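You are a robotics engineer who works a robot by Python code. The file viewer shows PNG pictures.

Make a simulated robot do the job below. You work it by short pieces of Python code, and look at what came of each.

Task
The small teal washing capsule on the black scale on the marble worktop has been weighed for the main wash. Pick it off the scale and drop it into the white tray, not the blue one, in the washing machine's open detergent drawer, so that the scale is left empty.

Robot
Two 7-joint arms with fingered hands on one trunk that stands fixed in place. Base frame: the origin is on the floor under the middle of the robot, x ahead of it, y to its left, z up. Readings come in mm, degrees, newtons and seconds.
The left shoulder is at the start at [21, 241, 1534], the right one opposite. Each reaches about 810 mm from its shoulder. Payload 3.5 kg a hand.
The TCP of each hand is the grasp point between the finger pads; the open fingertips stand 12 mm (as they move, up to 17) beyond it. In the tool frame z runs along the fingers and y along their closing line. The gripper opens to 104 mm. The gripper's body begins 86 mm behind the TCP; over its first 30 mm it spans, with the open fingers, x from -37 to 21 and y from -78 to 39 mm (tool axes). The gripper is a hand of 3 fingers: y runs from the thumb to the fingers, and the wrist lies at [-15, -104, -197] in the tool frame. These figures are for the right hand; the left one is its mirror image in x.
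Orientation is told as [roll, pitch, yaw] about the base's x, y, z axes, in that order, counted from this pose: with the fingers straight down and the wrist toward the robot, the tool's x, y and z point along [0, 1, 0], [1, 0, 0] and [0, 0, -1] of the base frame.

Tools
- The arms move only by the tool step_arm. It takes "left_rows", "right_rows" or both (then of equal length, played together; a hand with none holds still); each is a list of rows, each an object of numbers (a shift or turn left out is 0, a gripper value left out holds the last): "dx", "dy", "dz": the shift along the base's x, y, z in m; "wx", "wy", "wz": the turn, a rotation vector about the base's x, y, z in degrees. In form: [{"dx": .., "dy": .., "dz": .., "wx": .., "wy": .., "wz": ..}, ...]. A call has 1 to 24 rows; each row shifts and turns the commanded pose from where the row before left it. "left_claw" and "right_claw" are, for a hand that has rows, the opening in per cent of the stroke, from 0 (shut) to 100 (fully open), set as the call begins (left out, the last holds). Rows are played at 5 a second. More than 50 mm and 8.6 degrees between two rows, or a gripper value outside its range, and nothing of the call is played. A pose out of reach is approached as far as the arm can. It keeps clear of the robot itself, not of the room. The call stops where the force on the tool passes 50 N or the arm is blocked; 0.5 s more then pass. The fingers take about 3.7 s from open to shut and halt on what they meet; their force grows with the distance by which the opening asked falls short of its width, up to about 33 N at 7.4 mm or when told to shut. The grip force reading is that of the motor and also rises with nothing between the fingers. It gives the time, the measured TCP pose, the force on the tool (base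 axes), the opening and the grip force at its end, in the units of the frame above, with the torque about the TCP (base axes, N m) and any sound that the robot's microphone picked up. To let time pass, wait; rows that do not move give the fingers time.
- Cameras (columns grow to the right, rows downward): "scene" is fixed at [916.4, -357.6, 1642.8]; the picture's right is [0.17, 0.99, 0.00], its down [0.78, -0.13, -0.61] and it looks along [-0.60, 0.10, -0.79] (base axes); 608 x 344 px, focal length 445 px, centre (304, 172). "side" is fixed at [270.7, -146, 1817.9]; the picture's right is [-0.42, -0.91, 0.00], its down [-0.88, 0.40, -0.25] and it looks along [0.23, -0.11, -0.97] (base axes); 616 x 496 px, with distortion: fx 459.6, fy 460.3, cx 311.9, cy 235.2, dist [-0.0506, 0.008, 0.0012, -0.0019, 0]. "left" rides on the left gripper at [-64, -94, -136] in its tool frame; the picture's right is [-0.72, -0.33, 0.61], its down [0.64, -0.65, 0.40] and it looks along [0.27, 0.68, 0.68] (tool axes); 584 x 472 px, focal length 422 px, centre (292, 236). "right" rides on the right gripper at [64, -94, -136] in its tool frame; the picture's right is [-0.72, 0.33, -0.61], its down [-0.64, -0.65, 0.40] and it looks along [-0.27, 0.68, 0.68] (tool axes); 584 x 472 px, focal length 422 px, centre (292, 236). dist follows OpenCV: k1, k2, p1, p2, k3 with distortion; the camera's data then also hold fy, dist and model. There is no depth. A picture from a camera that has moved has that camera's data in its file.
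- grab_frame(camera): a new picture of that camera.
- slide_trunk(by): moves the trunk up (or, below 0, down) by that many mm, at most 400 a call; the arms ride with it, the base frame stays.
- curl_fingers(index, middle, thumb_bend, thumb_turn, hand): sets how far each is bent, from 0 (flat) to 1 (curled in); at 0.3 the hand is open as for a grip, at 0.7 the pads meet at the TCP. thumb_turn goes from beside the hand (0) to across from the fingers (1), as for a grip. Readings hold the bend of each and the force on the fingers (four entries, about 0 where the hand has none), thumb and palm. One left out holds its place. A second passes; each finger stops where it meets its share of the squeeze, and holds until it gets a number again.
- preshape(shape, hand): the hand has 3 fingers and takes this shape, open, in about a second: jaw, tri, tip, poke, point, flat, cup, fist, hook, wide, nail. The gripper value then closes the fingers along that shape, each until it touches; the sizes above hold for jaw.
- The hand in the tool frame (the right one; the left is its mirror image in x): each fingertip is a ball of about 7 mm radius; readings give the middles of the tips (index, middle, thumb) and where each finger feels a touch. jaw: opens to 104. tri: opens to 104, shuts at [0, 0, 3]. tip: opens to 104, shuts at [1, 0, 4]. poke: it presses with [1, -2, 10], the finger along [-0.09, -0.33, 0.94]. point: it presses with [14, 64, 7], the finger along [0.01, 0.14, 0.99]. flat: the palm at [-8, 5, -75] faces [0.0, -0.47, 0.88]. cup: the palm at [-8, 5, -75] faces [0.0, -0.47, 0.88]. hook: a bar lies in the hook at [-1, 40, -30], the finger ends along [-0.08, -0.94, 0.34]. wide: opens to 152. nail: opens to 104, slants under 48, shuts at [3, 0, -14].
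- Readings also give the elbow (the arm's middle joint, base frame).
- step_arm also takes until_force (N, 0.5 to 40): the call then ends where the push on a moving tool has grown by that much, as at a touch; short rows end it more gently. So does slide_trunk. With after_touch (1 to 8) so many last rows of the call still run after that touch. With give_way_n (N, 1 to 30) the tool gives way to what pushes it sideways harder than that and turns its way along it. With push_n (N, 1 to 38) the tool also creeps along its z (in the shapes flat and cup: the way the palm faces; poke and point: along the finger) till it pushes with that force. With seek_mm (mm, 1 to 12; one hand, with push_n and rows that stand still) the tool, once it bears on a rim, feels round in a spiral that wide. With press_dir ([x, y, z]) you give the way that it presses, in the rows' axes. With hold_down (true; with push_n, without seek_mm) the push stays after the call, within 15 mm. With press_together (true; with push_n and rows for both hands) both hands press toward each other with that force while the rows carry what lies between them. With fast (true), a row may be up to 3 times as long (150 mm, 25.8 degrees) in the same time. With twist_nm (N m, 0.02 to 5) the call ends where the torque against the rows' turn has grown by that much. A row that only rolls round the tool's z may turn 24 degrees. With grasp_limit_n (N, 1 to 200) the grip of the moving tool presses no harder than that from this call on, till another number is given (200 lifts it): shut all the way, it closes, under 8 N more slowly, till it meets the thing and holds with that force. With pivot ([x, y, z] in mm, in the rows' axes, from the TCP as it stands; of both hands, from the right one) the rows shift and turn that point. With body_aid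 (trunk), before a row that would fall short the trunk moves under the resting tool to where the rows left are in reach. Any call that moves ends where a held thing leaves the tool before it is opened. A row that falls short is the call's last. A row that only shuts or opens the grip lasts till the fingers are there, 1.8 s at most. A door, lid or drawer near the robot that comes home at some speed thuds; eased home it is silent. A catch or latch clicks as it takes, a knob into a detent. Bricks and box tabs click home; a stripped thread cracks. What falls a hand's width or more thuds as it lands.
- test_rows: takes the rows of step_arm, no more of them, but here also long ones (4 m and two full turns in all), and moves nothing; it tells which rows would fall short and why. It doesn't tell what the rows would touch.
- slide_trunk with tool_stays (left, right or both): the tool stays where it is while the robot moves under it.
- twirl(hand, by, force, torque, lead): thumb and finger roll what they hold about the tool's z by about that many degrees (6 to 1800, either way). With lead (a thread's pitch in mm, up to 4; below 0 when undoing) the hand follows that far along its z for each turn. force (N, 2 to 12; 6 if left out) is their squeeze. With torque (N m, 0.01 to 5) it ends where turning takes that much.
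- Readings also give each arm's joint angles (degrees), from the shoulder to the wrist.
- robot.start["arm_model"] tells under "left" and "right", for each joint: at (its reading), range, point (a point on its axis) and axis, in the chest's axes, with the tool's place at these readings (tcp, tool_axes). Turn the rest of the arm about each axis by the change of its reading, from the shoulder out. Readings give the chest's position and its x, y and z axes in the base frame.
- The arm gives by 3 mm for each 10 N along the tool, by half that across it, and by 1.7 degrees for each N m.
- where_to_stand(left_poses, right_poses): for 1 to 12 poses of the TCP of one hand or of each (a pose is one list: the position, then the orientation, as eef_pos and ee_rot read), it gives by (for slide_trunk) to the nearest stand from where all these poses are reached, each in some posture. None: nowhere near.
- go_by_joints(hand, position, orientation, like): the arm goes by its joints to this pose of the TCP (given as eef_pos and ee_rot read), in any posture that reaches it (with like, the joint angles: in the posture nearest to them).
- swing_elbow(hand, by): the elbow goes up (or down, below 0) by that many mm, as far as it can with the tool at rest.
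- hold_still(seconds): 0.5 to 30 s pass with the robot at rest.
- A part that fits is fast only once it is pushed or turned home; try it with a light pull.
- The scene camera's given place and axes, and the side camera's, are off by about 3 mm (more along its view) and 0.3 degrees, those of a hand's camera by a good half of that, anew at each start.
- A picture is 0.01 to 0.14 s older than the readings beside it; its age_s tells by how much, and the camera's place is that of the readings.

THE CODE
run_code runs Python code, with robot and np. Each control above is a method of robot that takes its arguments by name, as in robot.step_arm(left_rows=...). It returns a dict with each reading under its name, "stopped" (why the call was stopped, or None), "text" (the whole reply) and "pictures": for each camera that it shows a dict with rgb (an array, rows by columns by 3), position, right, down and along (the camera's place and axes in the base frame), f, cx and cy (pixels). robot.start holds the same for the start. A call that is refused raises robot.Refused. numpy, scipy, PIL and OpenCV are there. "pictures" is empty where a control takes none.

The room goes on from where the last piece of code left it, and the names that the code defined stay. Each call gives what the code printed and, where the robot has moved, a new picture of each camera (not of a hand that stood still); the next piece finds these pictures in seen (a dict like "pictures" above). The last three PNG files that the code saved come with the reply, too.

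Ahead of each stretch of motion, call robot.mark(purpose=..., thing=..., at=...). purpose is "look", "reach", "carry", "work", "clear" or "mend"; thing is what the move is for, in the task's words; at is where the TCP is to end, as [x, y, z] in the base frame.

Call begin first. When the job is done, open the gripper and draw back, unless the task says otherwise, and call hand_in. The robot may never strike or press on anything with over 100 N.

Request:
begin()

```text
The code runs in /workdir/runs/start0.
t: 0.0
left_eef_pos: [409.8, -12.2, 1129.1]
left_ee_rot: [0.0, -0.1, 0.0]
left_ft_force: [0.1, -0.5, 0.1]
left_ft_torque: [0.0, 0.0, 0.0]
left_gripper_width: 103.6
left_finger_force: 0.0
left_shape: jaw
left_bend: [0.3, 0.3, 0.3, 0.97]
left_finger forces: [0.0, 0.0, 0.1, 0.0, 0.1, 0.1]
left_fingertips: [[-6.7, 57.2, 2.5], [10.8, 58.6, 4.4], [0.0, -59.5, 2.5]]
left_joint angles: [39.8, 10.4, -73.7, 97.8, 5.4, -88.6, 73.7]
left_elbow: [223.7, 264.1, 1307.9]
right_eef_pos: [285.9, -329.2, 1185.3]
right_ee_rot: [-0.2, 0.1, 0.0]
right_ft_force: [0.8, 0.1, -0.6]
right_ft_torque: [0.01, 0.02, 0.0]
right_gripper_width: 103.5
right_finger_force: 0.1
right_shape: jaw
right_bend: [0.3, 0.3, 0.3, 0.97]
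right_finger forces: [0.0, 0.1, 0.0, 0.0, 0.2, 0.0]
right_fingertips: [[6.5, 58.3, 2.8], [-10.6, 59.4, 3.9], [-0.2, -59.0, 1.6]]
right_joint angles: [-33.1, 95.5, -12.2, 142.2, 9.5, -50.8, 89.2]
right_elbow: [59.7, -541.6, 1538.1]
trunk travel left (down, up): [-628.0, 126.0]
chest position: [1.7, -0.2, 1534.6]
chest axes: [[1.0, -0.0004, -0.0034], [0.0004, 1.0, 0.0], [0.0034, 0.0, 1.0]]
at 0 s; pictures: scene, right, left, side
```

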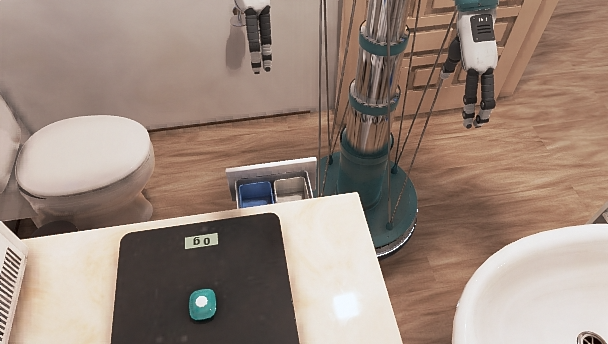

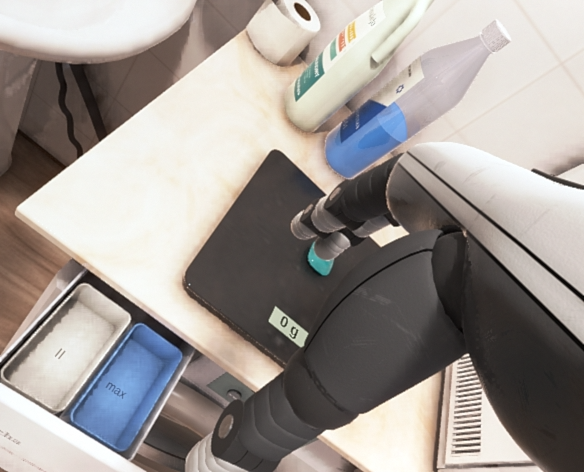

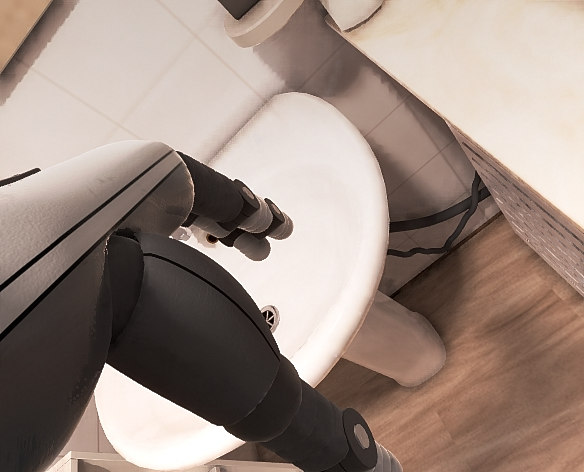

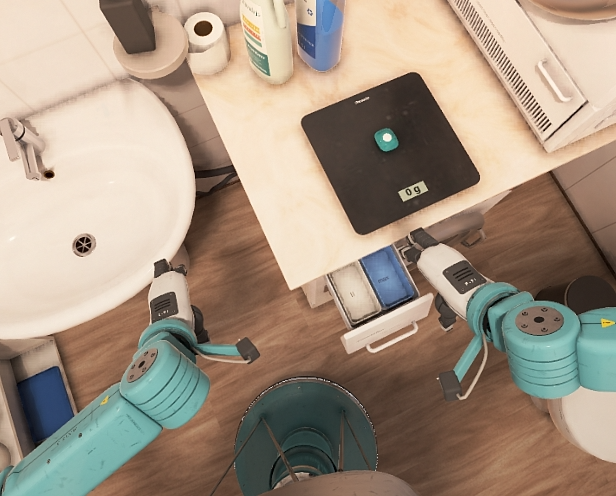

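```python
from PIL import Image
import cv2
P=robot.start['pictures']
for k,v in P.items():
    print(k,{a:b for a,b in v.items() if a!='rgb'})
def crop(p,box,s,name):
    im=Image.fromarray(np.asarray(p['rgb']).astype(np.uint8)).crop(box)
    im=im.resize((im.width*s,im.height*s),Image.BICUBIC); im.save(name)
crop(P['scene'],(170,270,240,340),12,'a.png')
crop(P['side'],(352,105,422,175),12,'b.png')
crop(P['right'],(285,220,355,290),12,'c.png')
print(robot.start['arm_model'])
```

```text
scene {'position': array([ 916.4, -357.6, 1642.8]), 'right': array([0.17  , 0.9854, 0.    ]), 'down': array([ 0.7816, -0.1348, -0.6091]), 'along': array([-0.6002,  0.1035, -0.7931]), 'f': 445.1, 'cx': 304.0, 'cy': 172.0, 'age_s': 0.039}
right {'position': array([ 191.6, -264.8, 1320.5]), 'right': array([ 0.3257, -0.7176,  0.6156]), 'down': array([-0.6516, -0.6422, -0.4038]), 'along': array([ 0.685 , -0.2696, -0.6767]), 'f': 422.5, 'cx': 292.0, 'cy': 236.0, 'age_s': 0.054}
left {'position': array([ 316.9,  -77.6, 1265.2]), 'right': array([-0.3262, -0.7192, -0.6134]), 'down': array([-0.6533,  0.6406, -0.4036]), 'along': array([ 0.6832,  0.2691, -0.6789]), 'f': 422.5, 'cx': 292.0, 'cy': 236.0, 'age_s': 0.034}
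side {'position': array([ 270.7, -146. , 1817.9]), 'right': array([-0.4184, -0.9083,  0.    ]), 'down': array([-0.8788,  0.4049, -0.2524]), 'along': array([ 0.2292, -0.1056, -0.9676]), 'f': 459.6, 'cx': 311.9, 'cy': 235.2, 'fy': 460.3, 'dist': array([-0.0506,  0.008 ,  0.0012, -0.0019,  0.    ]), 'model': 'radial', 'age_s': 0.039}
{'left': {'at': [39.77, 10.37, -73.65, 97.83, 5.38, -88.6, 73.71], 'range': [[-66.0, 170.0], [-23.0, 147.0], [-147.0, 147.0], [2.0, 144.0], [-164.0, 164.0], [-115.0, 115.0], [-172.0, 172.0]], 'point': [[20.0, 173.5, 0.0], [20.0, 240.5, 0.0], [76.9, 256.8, -68.4], [219.2, 267.7, -226.7], [259.6, 183.6, -234.7], [304.6, 2.0, -206.3], [337.9, 2.0, -250.1]], 'axis': [[0.0, -1.0, 0.0], [0.7686, 0.0, 0.6397], [-0.6293, -0.18, 0.7561], [-0.7051, -0.2769, -0.6528], [-0.238, 0.9596, -0.1498], [-0.7647, -0.2803, -0.5803], [-0.6045, 0.0, 0.7966]], 'slides': [False, False, False, False, False, False, False], 'tcp': [409.7, -13.1, -403.2], 'tool_axes': [[0.0002, 1.0, 0.0002], [1.0, -0.0002, 0.0034], [0.0034, 0.0002, -1.0]]}, 'right': {'at': [-33.14, 95.46, -12.21, 142.21, 9.53, -50.78, 89.23], 'range': [[-66.0, 170.0], [-23.0, 147.0], [-147.0, 147.0], [2.0, 144.0], [-164.0, 164.0], [-115.0, 115.0], [-172.0, 172.0]], 'point': [[20.0, -173.5, 0.0], [20.0, -240.5, 0.0], [24.7, -330.6, 7.2], [55.9, -541.3, 3.6], [107.5, -490.3, -55.5], [181.3, -343.7, -149.8], [214.6, -343.7, -193.6]], 'axis': [[0.0, -1.0, 0.0], [-0.8374, 0.0, 0.5466], [0.052, -0.9955, 0.0797], [0.7089, 0.093, 0.6992], [0.3899, 0.7744, -0.4983], [0.7964, -0.0119, 0.6046], [0.6047, -0.0004, -0.7965]], 'slides': [False, False, False, False, False, False, False], 'tcp': [286.5, -328.8, -346.7], 'tool_axes': [[-0.001, 1.0, -0.0013], [1.0, 0.001, 0.0036], [0.0036, -0.0013, -1.0]]}}
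at 0 s; pictures: a.png, b.png, c.png
```

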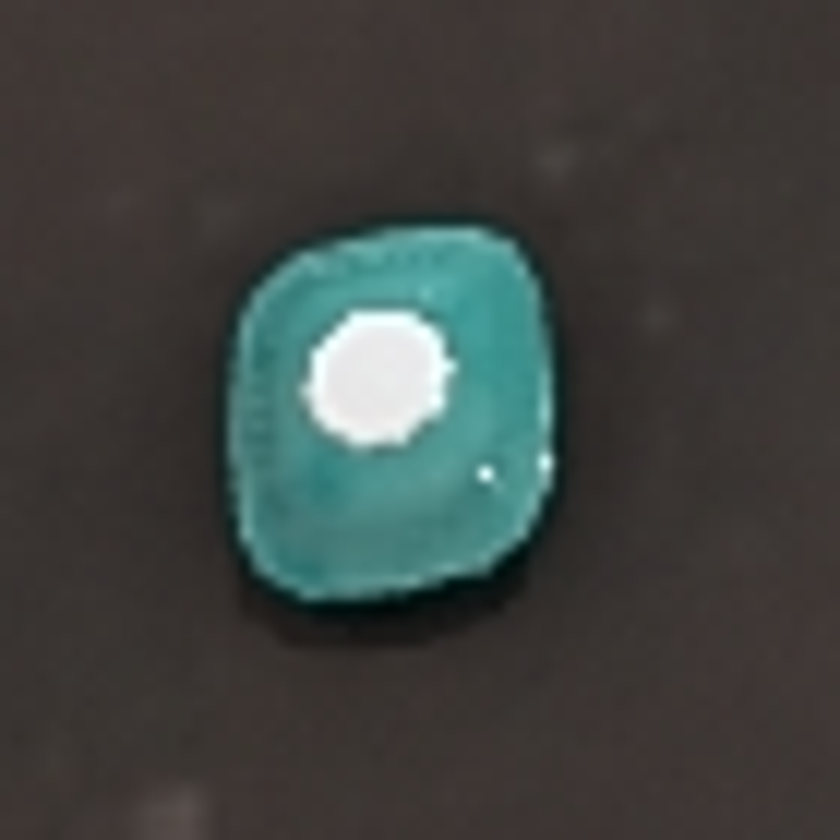

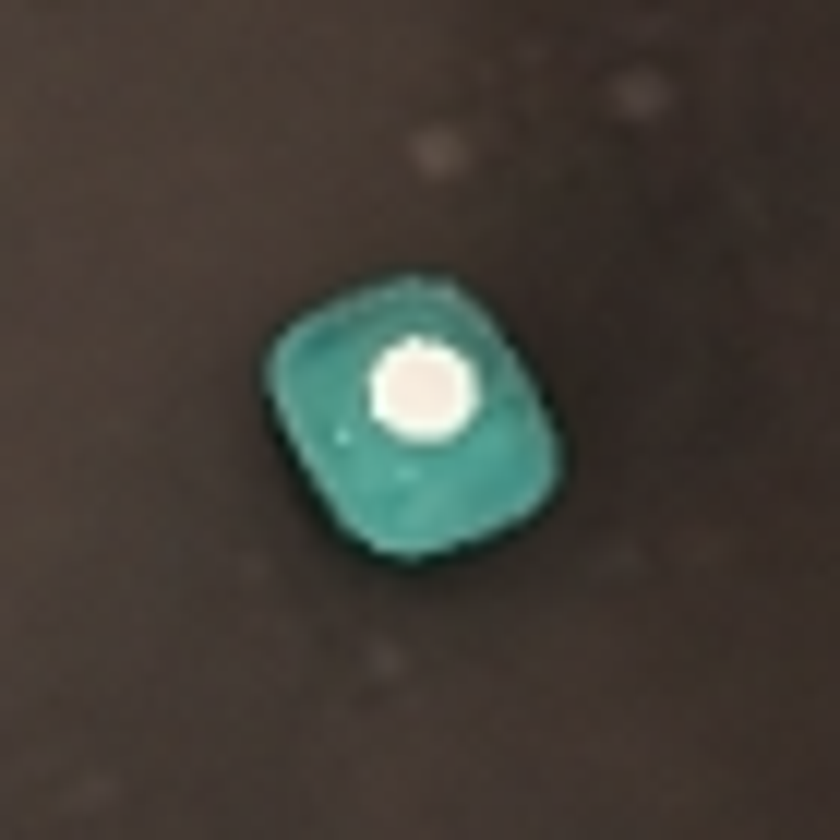

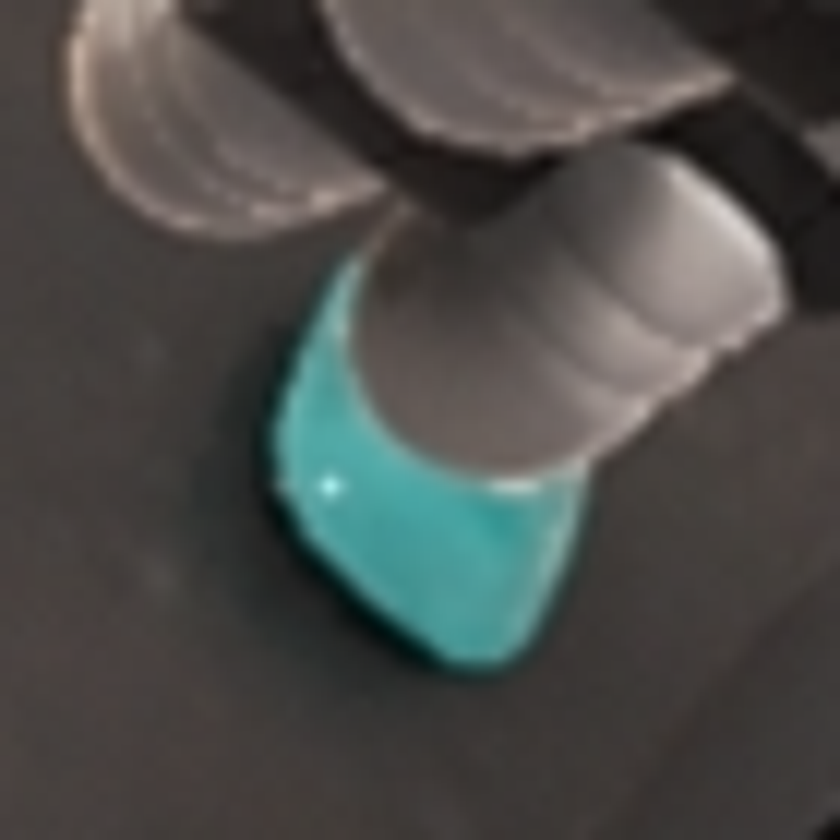

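```python
def ray(p,u,v):
    fx=p['f'];fy=p.get('fy',fx)
    if 'dist' in p:
        K=np.array([[fx,0,p['cx']],[0,fy,p['cy']],[0,0,1]])
        x,y=cv2.undistortPoints(np.array([[[u,v]]],float),K,np.array(p['dist'],float))[0,0]
    else: x,y=(u-p['cx'])/fx,(v-p['cy'])/fy
    d=x*np.array(p['right'])+y*np.array(p['down'])+np.array(p['along'])
    return np.array(p['position'],float),d/np.linalg.norm(d)
def tri(*obs):
    A=np.zeros((3,3));b=np.zeros(3);R=[ray(*o) for o in obs]
    for o,d in R:
        M=np.eye(3)-np.outer(d,d);A+=M;b+=M@o
    X=np.linalg.solve(A,b)
    return X.round(1),[round(float(np.linalg.norm(np.cross(X-o,d))),1) for o,d in R]
def onz(p,u,v,z):
    o,d=ray(p,u,v);return (o+d*(z-o[2])/d[2]).round(1)
def proj(p,X):
    r=np.array(X,float)-p['position'];c=np.array([r@p['right'],r@p['down'],r@p['along']])
    fx=p['f'];fy=p.get('fy',fx)
    K=np.array([[fx,0,p['cx']],[0,fy,p['cy']],[0,0,1]])
    return cv2.projectPoints(c[None],np.zeros(3),np.zeros(3),K,np.array(p.get('dist',np.zeros(5)),float))[0].ravel().round(1)
print('dot',tri((P['scene'],170+378/12,270+377/12),(P['side'],352+423/12,105+390/12)))
print('dot -.5',tri((P['scene'],169.5+378/12,269.5+377/12),(P['side'],351.5+423/12,104.5+390/12)))
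print('body',tri((P['scene'],170+392/12,270+413/12),(P['side'],352+415/12,105+417/12)))
crop(P['scene'],(215,145,335,225),8,'a.png')
crop(P['side'],(305,230,445,365),7,'b.png')
crop(P['right'],(0,250,220,472),4,'c.png')
```

```text
dot (array([ 610.9, -479.1,  924.4]), [1.1, 1.1])
dot -.5 (array([ 611.3, -478.6,  926.9]), [0.2, 0.2])
body (array([ 611.3, -479.5,  912.4]), [1.3, 1.3])
at 0 s; pictures: a.png, b.png, c.png
```

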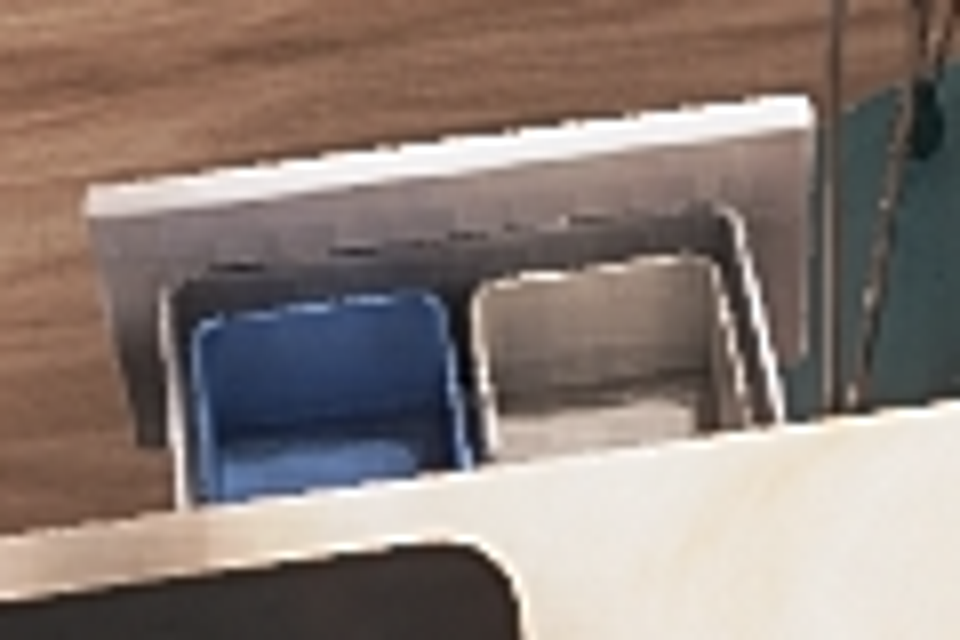

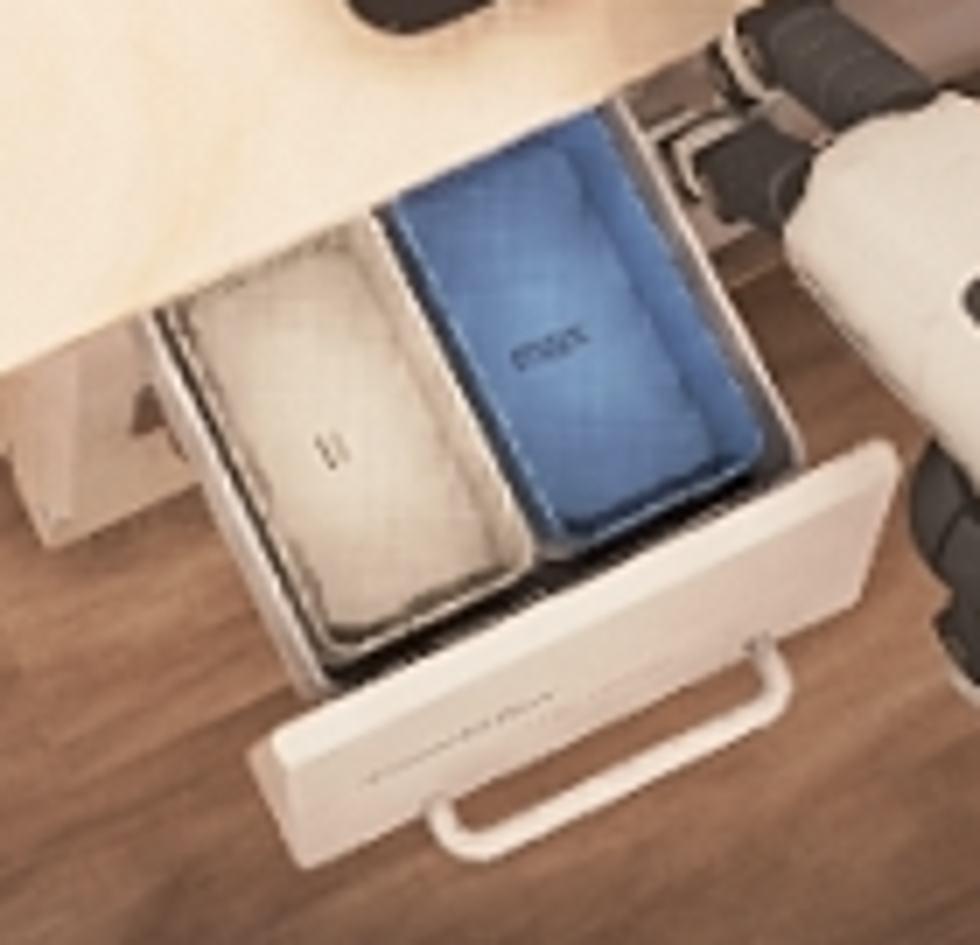

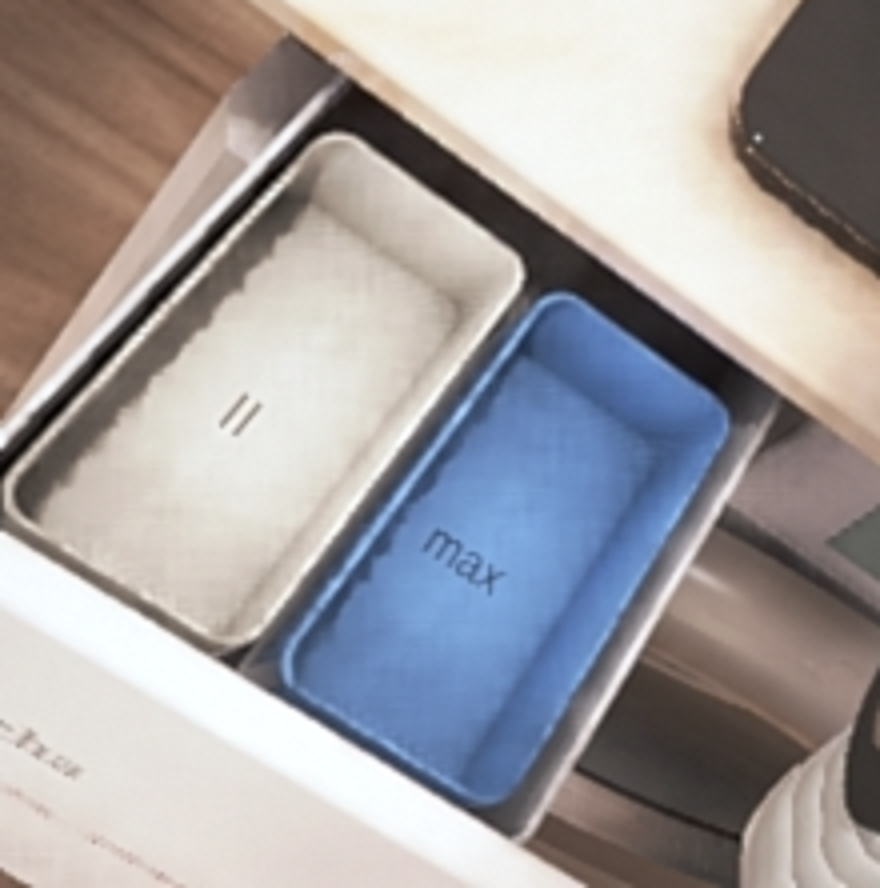

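```python
sc=lambda u,v:(P['scene'],214.5+u/8,144.5+v/8)
sd=lambda u,v:(P['side'],304.5+u/7,229.5+v/7)
rt=lambda u,v:(P['right'],-.5+u/4,249.5+v/4)
print('near left',tri(sc(712,258),sd(335,660),rt(5,495)))
print('near right',tri(sc(478,288),sd(532,562),rt(228,648)))
print('II',tri(sd(332,452),rt(240,415)))
print('max',tri(sd(548,350),rt(463,560)))
print('blue near right',tri(sc(198,325),sd(762,455),rt(490,805)))
print('front L',tri(sc(810,97),sd(287,770)),tri(sc(812,128),sd(270,730)))
print('front R',tri(sc(88,187),sd(900,470)),tri(sc(86,215),sd(885,440)))
print('worktop corner',tri((P['scene'],358,192),(P['side'],290,289),(P['right'],16,209)))
print('display',tri((P['scene'],201,240.5),(P['side'],412.5,191),(P['right'],290,327)))
crop(P['scene'],(100,195,320,344),5,'a.png')
crop(P['side'],(290,60,490,245),5,'b.png')
crop(P['right'],(170,135,400,380),4,'c.png')
```

```text
near left (array([ 294.9, -254.4,  804.1]), [2.7, 1.7, 3.7])
near right (array([ 293.9, -322.7,  803.4]), [1.7, 0.8, 1.8])
II (array([ 357.6, -290.5,  742.4]), [1.5, 1.5])
max (array([ 357.1, -371. ,  746.5]), [1.4, 1.4])
blue near right (array([ 293.7, -404.1,  804.3]), [1.2, 0.1, 1.2])
front L (array([ 270.3, -220.5,  842.6]), [2.0, 2.0]) (array([ 282.7, -221.5,  843.4]), [1.3, 1.3])
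front R (array([ 271.4, -428.4,  846.5]), [1.0, 1.0]) (array([ 281.2, -429.2,  846.1]), [0.5, 0.5])
worktop corner (array([ 408.7, -159.6,  877.1]), [4.4, 0.5, 3.9])
display (array([ 484.8, -479.8,  907. ]), [1.7, 1.2, 3.0])
at 0 s; pictures: a.png, b.png, c.png
```

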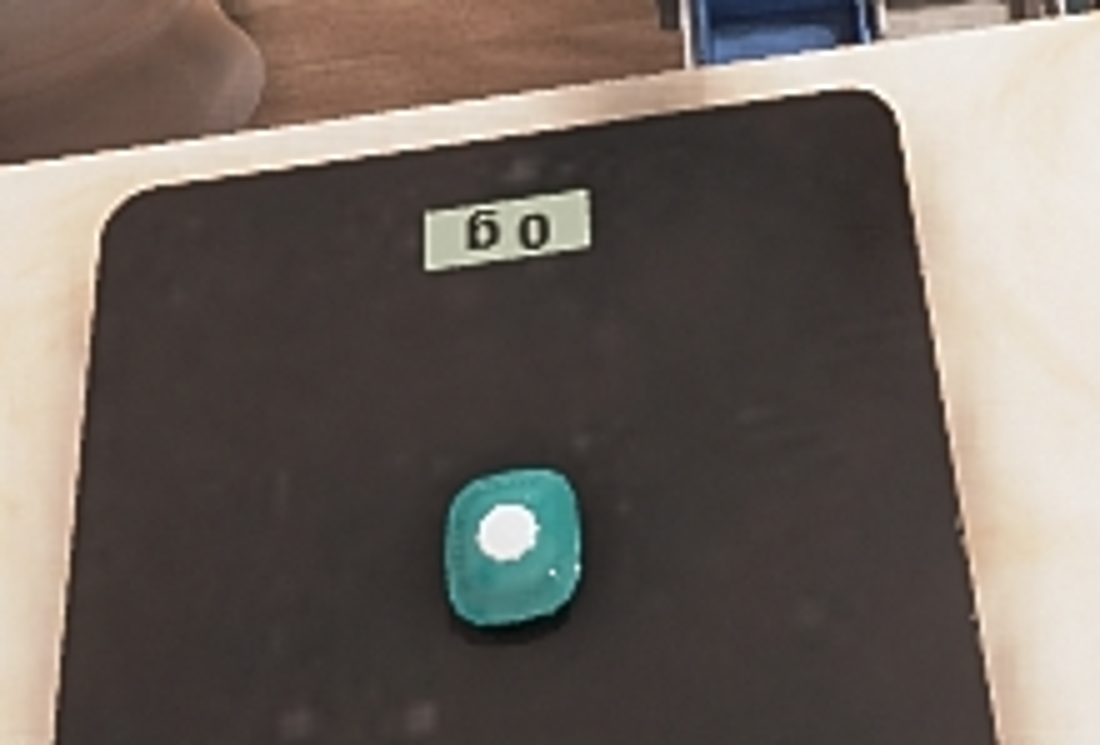

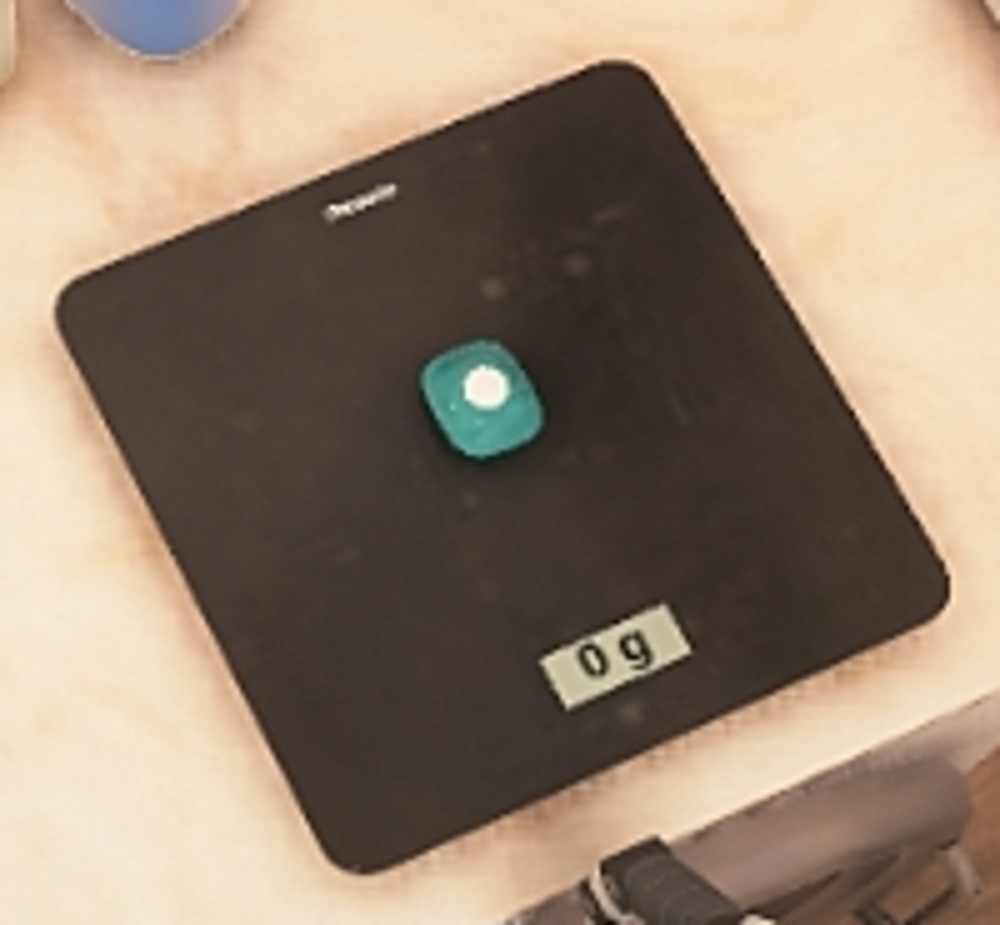

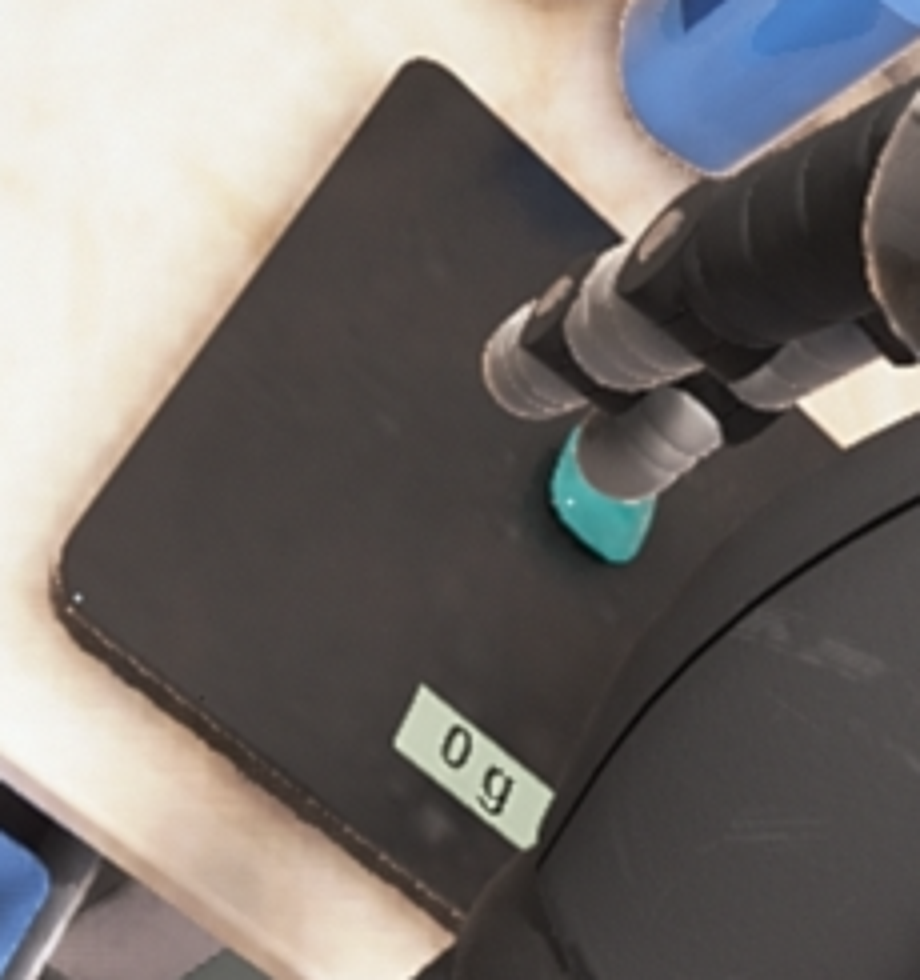

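```python
sc2=lambda u,v:(P['scene'],99.5+u/5,194.5+v/5)
sd2=lambda u,v:(P['side'],289.5+u/5,59.5+v/5)
rt2=lambda u,v:(P['right'],169.5+u/4,134.5+v/4)
print(tri(sc2(590,188),sd2(567,711),rt2(393,745)))
print(tri(sc2(591,249),sd2(540,658),rt2(422,684)))
print(tri(sc2(425,271),sd2(665,603)))
print(tri(sc2(424,210),sd2(692,654)))
print('0',tri(sc2(535,233),sd2(593,660),rt2(456,748)))
print('far corners',onz(*rt(332,132),804),onz(*rt(525,270),804))
print('edges white',onz(*rt(160,300),804),onz(*rt(385,460),804),onz(*rt(440,190),804),onz(*rt(110,590),804))
print('edges white side',onz(*sd(245,490),804),onz(*sd(455,375),804),onz(*sd(440,615),804))
print('worktop edge',onz(*sd(0,378),880),onz(*sd(700,50),880),onz(*rt(400,88),880),onz(*rt(800,370),880))
def teal(p,box):
    hsv=cv2.cvtColor(np.asarray(p['rgb']).astype(np.uint8),cv2.COLOR_RGB2HSV)
    m=((hsv[...,0]>70)&(hsv[...,0]<98)&(hsv[...,1]>50)&(hsv[...,2]>70)).astype(np.uint8)
    mm=np.zeros_like(m);mm[box[1]:box[3],box[0]:box[2]]=1
    cs,_=cv2.findContours(m*mm,cv2.RETR_EXTERNAL,cv2.CHAIN_APPROX_NONE)
    return max(cs,key=cv2.contourArea)[:,0]
for k,box in (('scene',(170,270,240,340)),('side',(352,105,422,175))):
    c=teal(P[k],box);pts=np.array([onz(P[k],u,v,915)[:2] for u,v in c],np.float32)
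    print(k,cv2.minAreaRect(pts))
def ortho(p,c,z,half,s,name):
    n=int(2*half*s);g=(np.arange(n)-n/2)/s
    X=c[0]-g[:,None]+0*g[None];Y=c[1]-g[None]+0*g[:,None]
    r=np.stack([X,Y,0*X+z],-1).reshape(-1,3)-p['position']
    cc=np.stack([r@p['right'],r@p['down'],r@p['along']],-1)
    K=np.array([[p['f'],0,p['cx']],[0,p.get('fy',p['f']),p['cy']],[0,0,1]])
    uv=cv2.projectPoints(cc,np.zeros(3),np.zeros(3),K,np.array(p.get('dist',np.zeros(5)),float))[0].reshape(n,n,2).astype(np.float32)
    im=cv2.remap(np.asarray(p['rgb']).astype(np.uint8),uv[...,0],uv[...,1],cv2.INTER_CUBIC)
    for t in range(-half,half+1,10):
        q=int(n/2+t*s);col=(255,0,0) if t==0 else (200,200,0)
        cv2.line(im,(q,0),(q,n),col,1);cv2.line(im,(0,q),(n,q),col,1)
    Image.fromarray(im).save(name)
ortho(P['scene'],(611,-479),915,40,8,'a.png');ortho(P['side'],(611,-479),915,40,8,'b.png')
for yaw in (-90,-45,0,5,45,90):
    try: print(yaw,robot.where_to_stand(right_poses=[[611,-479,917,0,0,yaw],[611,-479,980,0,0,yaw],[352,-289,830,0,0,yaw],[352,-289,980,0,0,yaw]])['text'])
    except Exception as e: print(yaw,e)
```

```text
(array([ 471.9, -449.1,  906.5]), [2.2, 0.6, 2.3])
(array([ 497.6, -450. ,  905.5]), [1.9, 0.8, 2.2])
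(array([ 497.8, -508.9,  907.6]), [0.4, 0.4])
(array([ 472.5, -508.5,  908.4]), [0.0, 0.0])
0 (array([ 487.2, -470.2,  905.2]), [1.9, 1.1, 2.3])
far corners [ 418.9 -257.   804. ] [ 419.2 -326.9  804. ]
edges white [ 353.5 -253.5  804. ] [ 351.3 -327.4  804. ] [ 423.9 -291.8  804. ] [ 290.3 -292.1  804. ]
edges white side [ 352.8 -250.8  804. ] [ 357.6 -327.1  804. ] [ 292.1 -289.3  804. ]
worktop edge [ 406.3 -191.8  880. ] [ 408.1 -424.9  880. ] [ 405.8 -263.3  880. ] [ 408.9 -396.8  880. ]
scene ((610.9878540039062, -478.6997985839844), (43.57841491699219, 52.49321746826172), 89.1814956665039)
side ((611.9702758789062, -479.1889343261719), (51.98540115356445, 44.416168212890625), 1.2522445917129517)
-90 by: None
-45 by: None
0 by: None
5 by: None
45 by: None
90 by: None
at 0 s; pictures: scene, side, a.png, b.png
```

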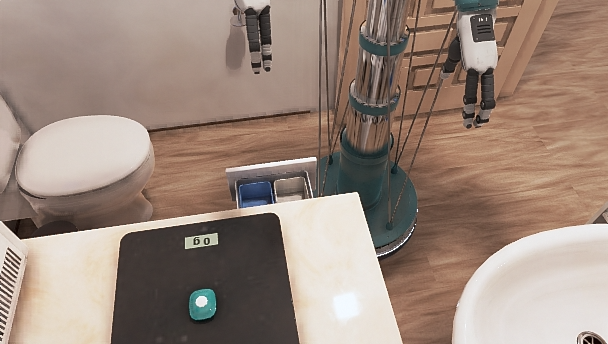

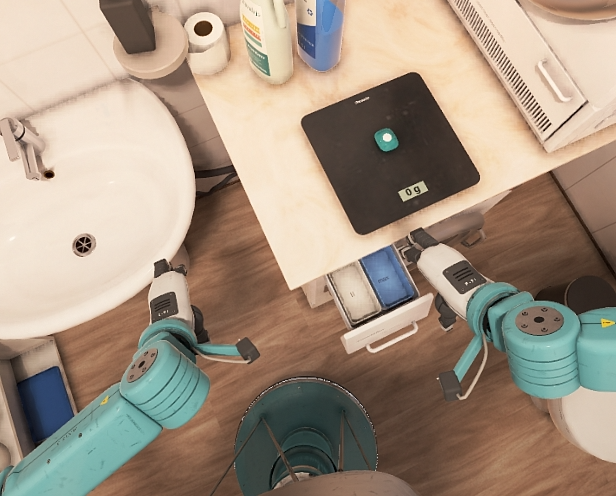

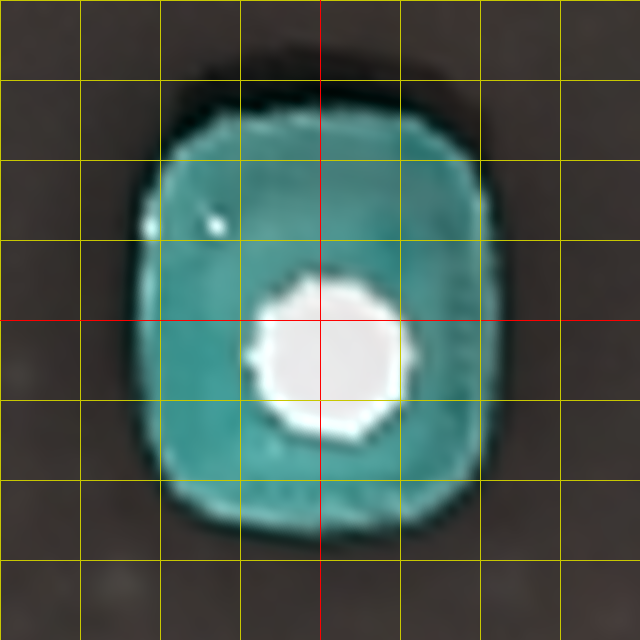

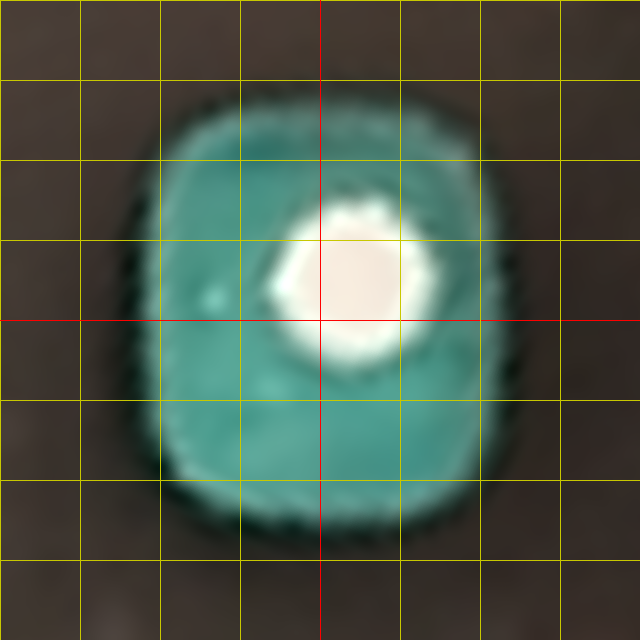

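```python
for pos in ([611,-479,917],[611,-479,960],[352,-289,830],[352,-289,950]):
    for rot in ([0,0,-90],[0,0,-30],[0,0,0],[0,-15,0],[0,-30,0],[0,0,45],[0,0,90]):
        try: print(pos,rot,robot.where_to_stand(right_poses=[pos+rot])['text'])
        except Exception as e: print(e)
print(robot.test_rows(right_rows=[dict(dx=.325,dy=-.15,dz=-.2),dict(dz=-.068)])['text'])
```

```text
[611, -479, 917] [0, 0, -90] by: -600.0
[611, -479, 917] [0, 0, -30] by: -400.0
[611, -479, 917] [0, 0, 0] by: -500.0
[611, -479, 917] [0, -15, 0] by: -400.0
[611, -479, 917] [0, -30, 0] by: -400.0
[611, -479, 917] [0, 0, 45] by: -600.0
[611, -479, 917] [0, 0, 90] by: None
[611, -479, 960] [0, 0, -90] by: -500.0
[611, -479, 960] [0, 0, -30] by: -400.0
[611, -479, 960] [0, 0, 0] by: -500.0
[611, -479, 960] [0, -15, 0] by: -400.0
[611, -479, 960] [0, -30, 0] by: -300.0
[611, -479, 960] [0, 0, 45] by: -500.0
[611, -479, 960] [0, 0, 90] by: None
[352, -289, 830] [0, 0, -90] by: -200.0
[352, -289, 830] [0, 0, -30] by: -100.0
[352, -289, 830] [0, 0, 0] by: -100.0
[352, -289, 830] [0, -15, 0] by: -200.0
[352, -289, 830] [0, -30, 0] by: -200.0
[352, -289, 830] [0, 0, 45] by: -200.0
[352, -289, 830] [0, 0, 90] by: -300.0
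[352, -289, 950] [0, 0, -90] by: -100.0
[352, -289, 950] [0, 0, -30] by: 0.0
[352, -289, 950] [0, 0, 0] by: 0.0
[352, -289, 950] [0, -15, 0] by: 0.0
[352, -289, 950] [0, -30, 0] by: -100.0
[352, -289, 950] [0, 0, 45] by: -100.0
[352, -289, 950] [0, 0, 90] by: -100.0
right hand would fall short: row 1, 2 (row 1: the arm is stretched; short by 68.0 mm and 0.0 degrees; the last pose is in reach with the trunk moved by -300.0 mm; with body_aid the robot looks for a place from which the rows are in reach)
right fingertips at the last pose, as now bent (base frame): [[669.0, -473.0, 915.0], [671.0, -490.0, 914.0], [553.0, -479.0, 916.0]]
at 0 s; pictures: scene, side
```

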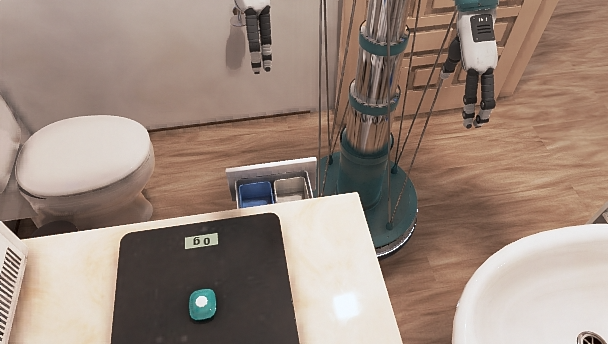

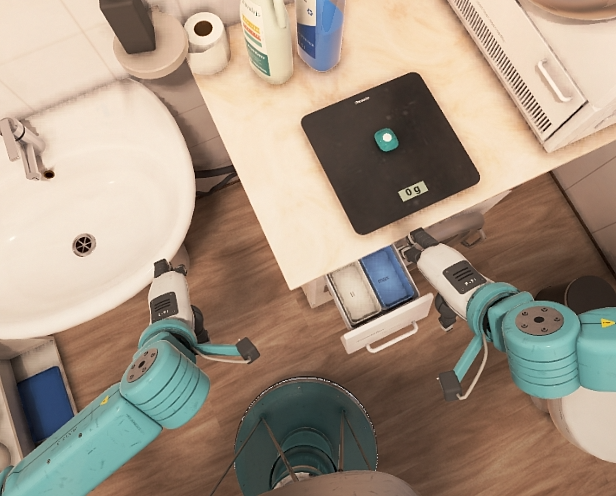

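```python
from scipy.spatial.transform import Rotation as Ro
from scipy.optimize import least_squares
M=robot.start['arm_model']['right']
R0=np.array([[0,1,0],[1,0,0],[0,0,-1]],float).T
def fk(q):
    R=np.eye(3);t=np.zeros(3);pts=[]
    for i in range(7):
        p=np.array(M['point'][i]);a=np.array(M['axis'][i]);pts.append(R@p+t)
        Ri=Ro.from_rotvec(a/np.linalg.norm(a)*np.radians(q[i]-M['at'][i])).as_matrix()
        t=t+R@(p-Ri@p);R=R@Ri
    return R@np.array(M['tcp'])+t,R@np.array(M['tool_axes']).T,pts
lo,hi=np.array(M['range']).T
def ik(pos,rot,dz,q0=None):
    ch=np.array([1.7,-.2,1534.6+dz]);Rt=Ro.from_euler('xyz',rot,degrees=True).as_matrix()@R0
    q0=np.array(M['at']) if q0 is None else q0
    def f(q):
        p,R,_=fk(q)
        return np.r_[p+ch-pos,300*Ro.from_matrix(R@Rt.T).as_rotvec(),0.3*((q-(lo+hi)/2)/((hi-lo)/2))**3]
    s=least_squares(f,np.clip(q0,lo+.1,hi-.1),bounds=(lo,hi))
    return s.x.round(0),round(float(np.linalg.norm(s.fun[:6])),1),(fk(s.x)[2][3]+ch).round(0)
for dz in (-280,-320,-360,-400):
    print(dz)
    for pos,rot in (([611,-479,916],[0,0,0]),([611,-479,916],[0,-10,0]),([349,-289,960],[0,0,0]),([349,-289,780],[0,0,0]),([286,-329,1000],[0,0,0])):
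        print('  ',pos,rot,*ik(np.array(pos),rot,dz))
for z in (750,800,850,900):
    print(z,[onz(P['side'],u,v,z)[:2].tolist() for u,v in ((195,190),(187,235),(165,270),(130,298),(80,322),(20,338))])
    print('  ',[onz(P['scene'],u,v,z)[:2].tolist() for u,v in ((452,335),(462,295),(485,260),(520,237),(560,226),(600,223))])
```

```text
-280
   [611, -479, 916] [0, 0, 0] [-66. 147.  -0.  69.  44.   9. 104.] 55.2 [ 264. -405. 1331.]
   [611, -479, 916] [0, -10, 0] [-66. 139.   9.  76. -34.  -7. 172.] 52.1 [ 243. -437. 1322.]
   [349, -289, 960] [0, 0, 0] [-49. 119.  15. 140.  25. -51. 104.] 0.0 [ 155. -501. 1335.]
   [349, -289, 780] [0, 0, 0] [  6.  59. -50. 115.   7. -52.  66.] 0.0 [  60. -487. 1082.]
   [286, -329, 1000] [0, 0, 0] [-26. 147. -25. 144. -18. -30. 156.] 30.7 [ 155. -415. 1464.]
-320
   [611, -479, 916] [0, 0, 0] [-66. 142.  11.  65. 164. -13. -24.] 34.0 [ 253. -423. 1287.]
   [611, -479, 916] [0, -10, 0] [-66. 145.  -0.  69.  84.  12.  64.] 21.6 [ 260. -412. 1289.]
   [349, -289, 960] [0, 0, 0] [-38. 115.  15. 143.  37. -52.  93.] 0.0 [ 126. -511. 1304.]
   [349, -289, 780] [0, 0, 0] [ 10.  63. -50. 122.  11. -56.  67.] 0.0 [  66. -501. 1066.]
   [286, -329, 1000] [0, 0, 0] [-12. 147. -26. 144.  -2. -17. 141.] 36.0 [  99. -415. 1450.]
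-360
   [611, -479, 916] [0, 0, 0] [-66. 147.   3.  57.  10.  22. 138.] 11.5 [ 265. -404. 1252.]
   [611, -479, 916] [0, -10, 0] [-66. 140.  10.  63.  26.  11. 114.] 0.0 [ 248. -429. 1245.]
   [349, -289, 960] [0, 0, 0] [-22. 138.  -0. 144.  36. -35. 111.] 2.2 [ 131. -444. 1371.]
   [349, -289, 780] [0, 0, 0] [ 15.  68. -51. 129.  16. -60.  68.] 0.0 [  73. -513. 1051.]
   [286, -329, 1000] [0, 0, 0] [  1. 147. -25. 144.  52. -11.  89.] 34.9 [  44. -415. 1421.]
-400
   [611, -479, 916] [0, 0, 0] [-66. 141.  19.  52. 159. -30. -23.] 0.0 [ 253. -422. 1208.]
   [611, -479, 916] [0, -10, 0] [-59. 141.   8.  65.  11.  13. 129.] 0.0 [ 239. -429. 1230.]
   [349, -289, 960] [0, 0, 0] [-22. 108.  22. 144.  63. -61.  73.] 1.8 [  85. -525. 1219.]
   [349, -289, 780] [0, 0, 0] [ 22.  73. -54. 134.  22. -64.  69.] 0.0 [  80. -522. 1038.]
   [286, -329, 1000] [0, 0, 0] [ 32. 116. -23. 144.  87. -53.  50.] 27.7 [ -20. -516. 1253.]
750 [[749.3, -48.5], [650.0, 10.3], [591.9, 88.2], [564.0, 186.0], [560.1, 311.2], [583.4, 451.6]]
   [[690.2, -22.2], [615.7, 28.7], [548.4, 109.1], [507.9, 211.3], [496.7, 315.8], [505.0, 411.5]]
800 [[726.9, -53.1], [632.2, 2.9], [576.9, 77.2], [550.3, 170.5], [546.5, 289.8], [568.8, 423.6]]
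   [[702.9, -40.9], [632.5, 7.1], [569.0, 83.0], [530.8, 179.4], [520.2, 278.1], [528.1, 368.5]]
850 [[704.5, -57.6], [614.5, -4.4], [561.8, 66.2], [536.5, 154.9], [533.0, 268.4], [554.1, 395.7]]
   [[715.5, -59.7], [649.3, -14.5], [589.6, 56.9], [553.7, 147.5], [543.7, 240.3], [551.1, 325.4]]
900 [[682.1, -62.2], [596.7, -11.7], [546.8, 55.3], [522.8, 139.4], [519.4, 247.0], [539.5, 367.7]]
   [[728.2, -78.5], [666.2, -36.2], [610.2, 30.7], [576.5, 115.7], [567.2, 202.6], [574.1, 282.3]]
at 0 s; pictures: none, as the robot has not moved
```

```python
qn=np.array([40,40,-40,70,0,-40,70.])
for dz in (-240,-270,-300,-330):
    print(dz)
    for pos,rot in (([611,-479,916],[0,0,0]),([611,-479,970],[0,0,0]),([611,-479,916],[0,-10,0]),([349,-289,930],[0,0,0]),([349,-289,780],[0,0,0])):
        print('  ',pos,rot,*ik(np.array(pos),rot,dz,qn))
for tgt in ([480,-420,1290],[520,-440,1290],[560,-460,1290],[600,-479,1290],[611,-479,1216]):
    d=(np.array(tgt)-robot.start['right_eef_pos'])/1000
    print(tgt,robot.test_rows(right_rows=[dict(dx=d[0],dy=d[1],dz=d[2])])['text'])
# whole path as seen from a trunk 300 mm lower
W=np.array([robot.start['right_eef_pos'],[580,-465,1290],[611,-479,1250],[611,-479,1216],[611,-479,1250],[349,-289,1235],[349,-289,1080]])
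print(robot.test_rows(right_rows=[dict(zip(('dx','dy','dz'),d/1000)) for d in np.diff(W,axis=0)])['text'])
```

```text
-240
   [611, -479, 916] [0, 0, 0] [ 56.  34. -31.  28.  58. -47. -23.] 0.0 [ 251. -396. 1172.]
   [611, -479, 970] [0, 0, 0] [ 59.  42. -43.  42.  63. -52. -11.] 0.0 [ 236. -428. 1189.]
   [611, -479, 916] [0, -10, 0] [ 43.  38. -24.  46.  57. -40. -18.] 0.0 [ 208. -419. 1135.]
   [349, -289, 930] [0, 0, 0] [ 20.  72. -53. 133.  21. -63.  69.] 0.0 [  78. -520. 1191.]
   [349, -289, 780] [0, 0, 0] [  4.  53. -49. 107.   3. -47.  65.] 0.0 [  55. -470. 1100.]
-270
   [611, -479, 916] [0, 0, 0] [ 57.  39. -38.  38.  61. -50. -15.] 0.0 [ 240. -416. 1149.]
   [611, -479, 970] [0, 0, 0] [ 62.  45. -48.  47.  66. -55.  -8.] 0.0 [ 232. -439. 1174.]
   [611, -479, 916] [0, -10, 0] [ 45.  43. -30.  52.  58. -42. -11.] 0.0 [ 201. -436. 1118.]
   [349, -289, 930] [0, 0, 0] [ 27.  75. -55. 136.  26. -65.  69.] 0.0 [  82. -526. 1181.]
   [349, -289, 780] [0, 0, 0] [  6.  57. -50. 113.   5. -51.  66.] 0.0 [  59. -483. 1086.]
-300
   [611, -479, 916] [0, 0, 0] [ 59.  43. -44.  43.  64. -53. -10.] 0.0 [ 235. -430. 1132.]
   [611, -479, 970] [0, 0, 0] [ 66.  47. -52.  49.  68. -57.  -5.] 0.0 [ 231. -447. 1160.]
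   [611, -479, 916] [0, -10, 0] [ 47.  47. -35.  57.  60. -44.  -6.] 0.0 [ 198. -450. 1104.]
   [349, -289, 930] [0, 0, 0] [ 34.  77. -58. 140.  31. -67.  69.] 0.0 [  85. -530. 1170.]
   [349, -289, 780] [0, 0, 0] [  8.  61. -50. 119.   9. -54.  67.] 0.0 [  63. -494. 1074.]
-330
   [611, -479, 916] [0, 0, 0] [ 63.  46. -49.  47.  66. -55.  -7.] 0.0 [ 232. -441. 1118.]
   [611, -479, 970] [0, 0, 0] [ 70.  49. -55.  51.  70. -60.  -4.] 0.0 [ 231. -452. 1147.]
   [611, -479, 916] [0, -10, 0] [ 51.  50. -40.  60.  62. -46.  -2.] 0.0 [ 196. -461. 1092.]
   [349, -289, 930] [0, 0, 0] [ 43.  80. -60. 142.  38. -70.  68.] 0.0 [  86. -533. 1156.]
   [349, -289, 780] [0, 0, 0] [ 11.  65. -50. 124.  12. -57.  67.] 0.0 [  68. -504. 1062.]
[480, -420, 1290] every row is in reach
right fingertips at the last pose, as now bent (base frame): [[539.0, -414.0, 1288.0], [540.0, -431.0, 1287.0], [422.0, -420.0, 1289.0]]
[520, -440, 1290] every row is in reach
right fingertips at the last pose, as now bent (base frame): [[579.0, -434.0, 1288.0], [580.0, -451.0, 1287.0], [462.0, -440.0, 1289.0]]
[560, -460, 1290] every row is in reach
right fingertips at the last pose, as now bent (base frame): [[619.0, -454.0, 1288.0], [620.0, -471.0, 1287.0], [502.0, -460.0, 1289.0]]
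[600, -479, 1290] every row is in reach
right fingertips at the last pose, as now bent (base frame): [[659.0, -473.0, 1288.0], [660.0, -490.0, 1287.0], [542.0, -479.0, 1289.0]]
[611, -479, 1216] every row is in reach
right fingertips at the last pose, as now bent (base frame): [[670.0, -473.0, 1214.0], [671.0, -490.0, 1213.0], [553.0, -479.0, 1215.0]]
every row is in reach
right fingertips at the last pose, as now bent (base frame): [[408.0, -283.0, 1078.0], [409.0, -300.0, 1077.0], [291.0, -289.0, 1079.0]]
at 0 s; pictures: scene, side
```

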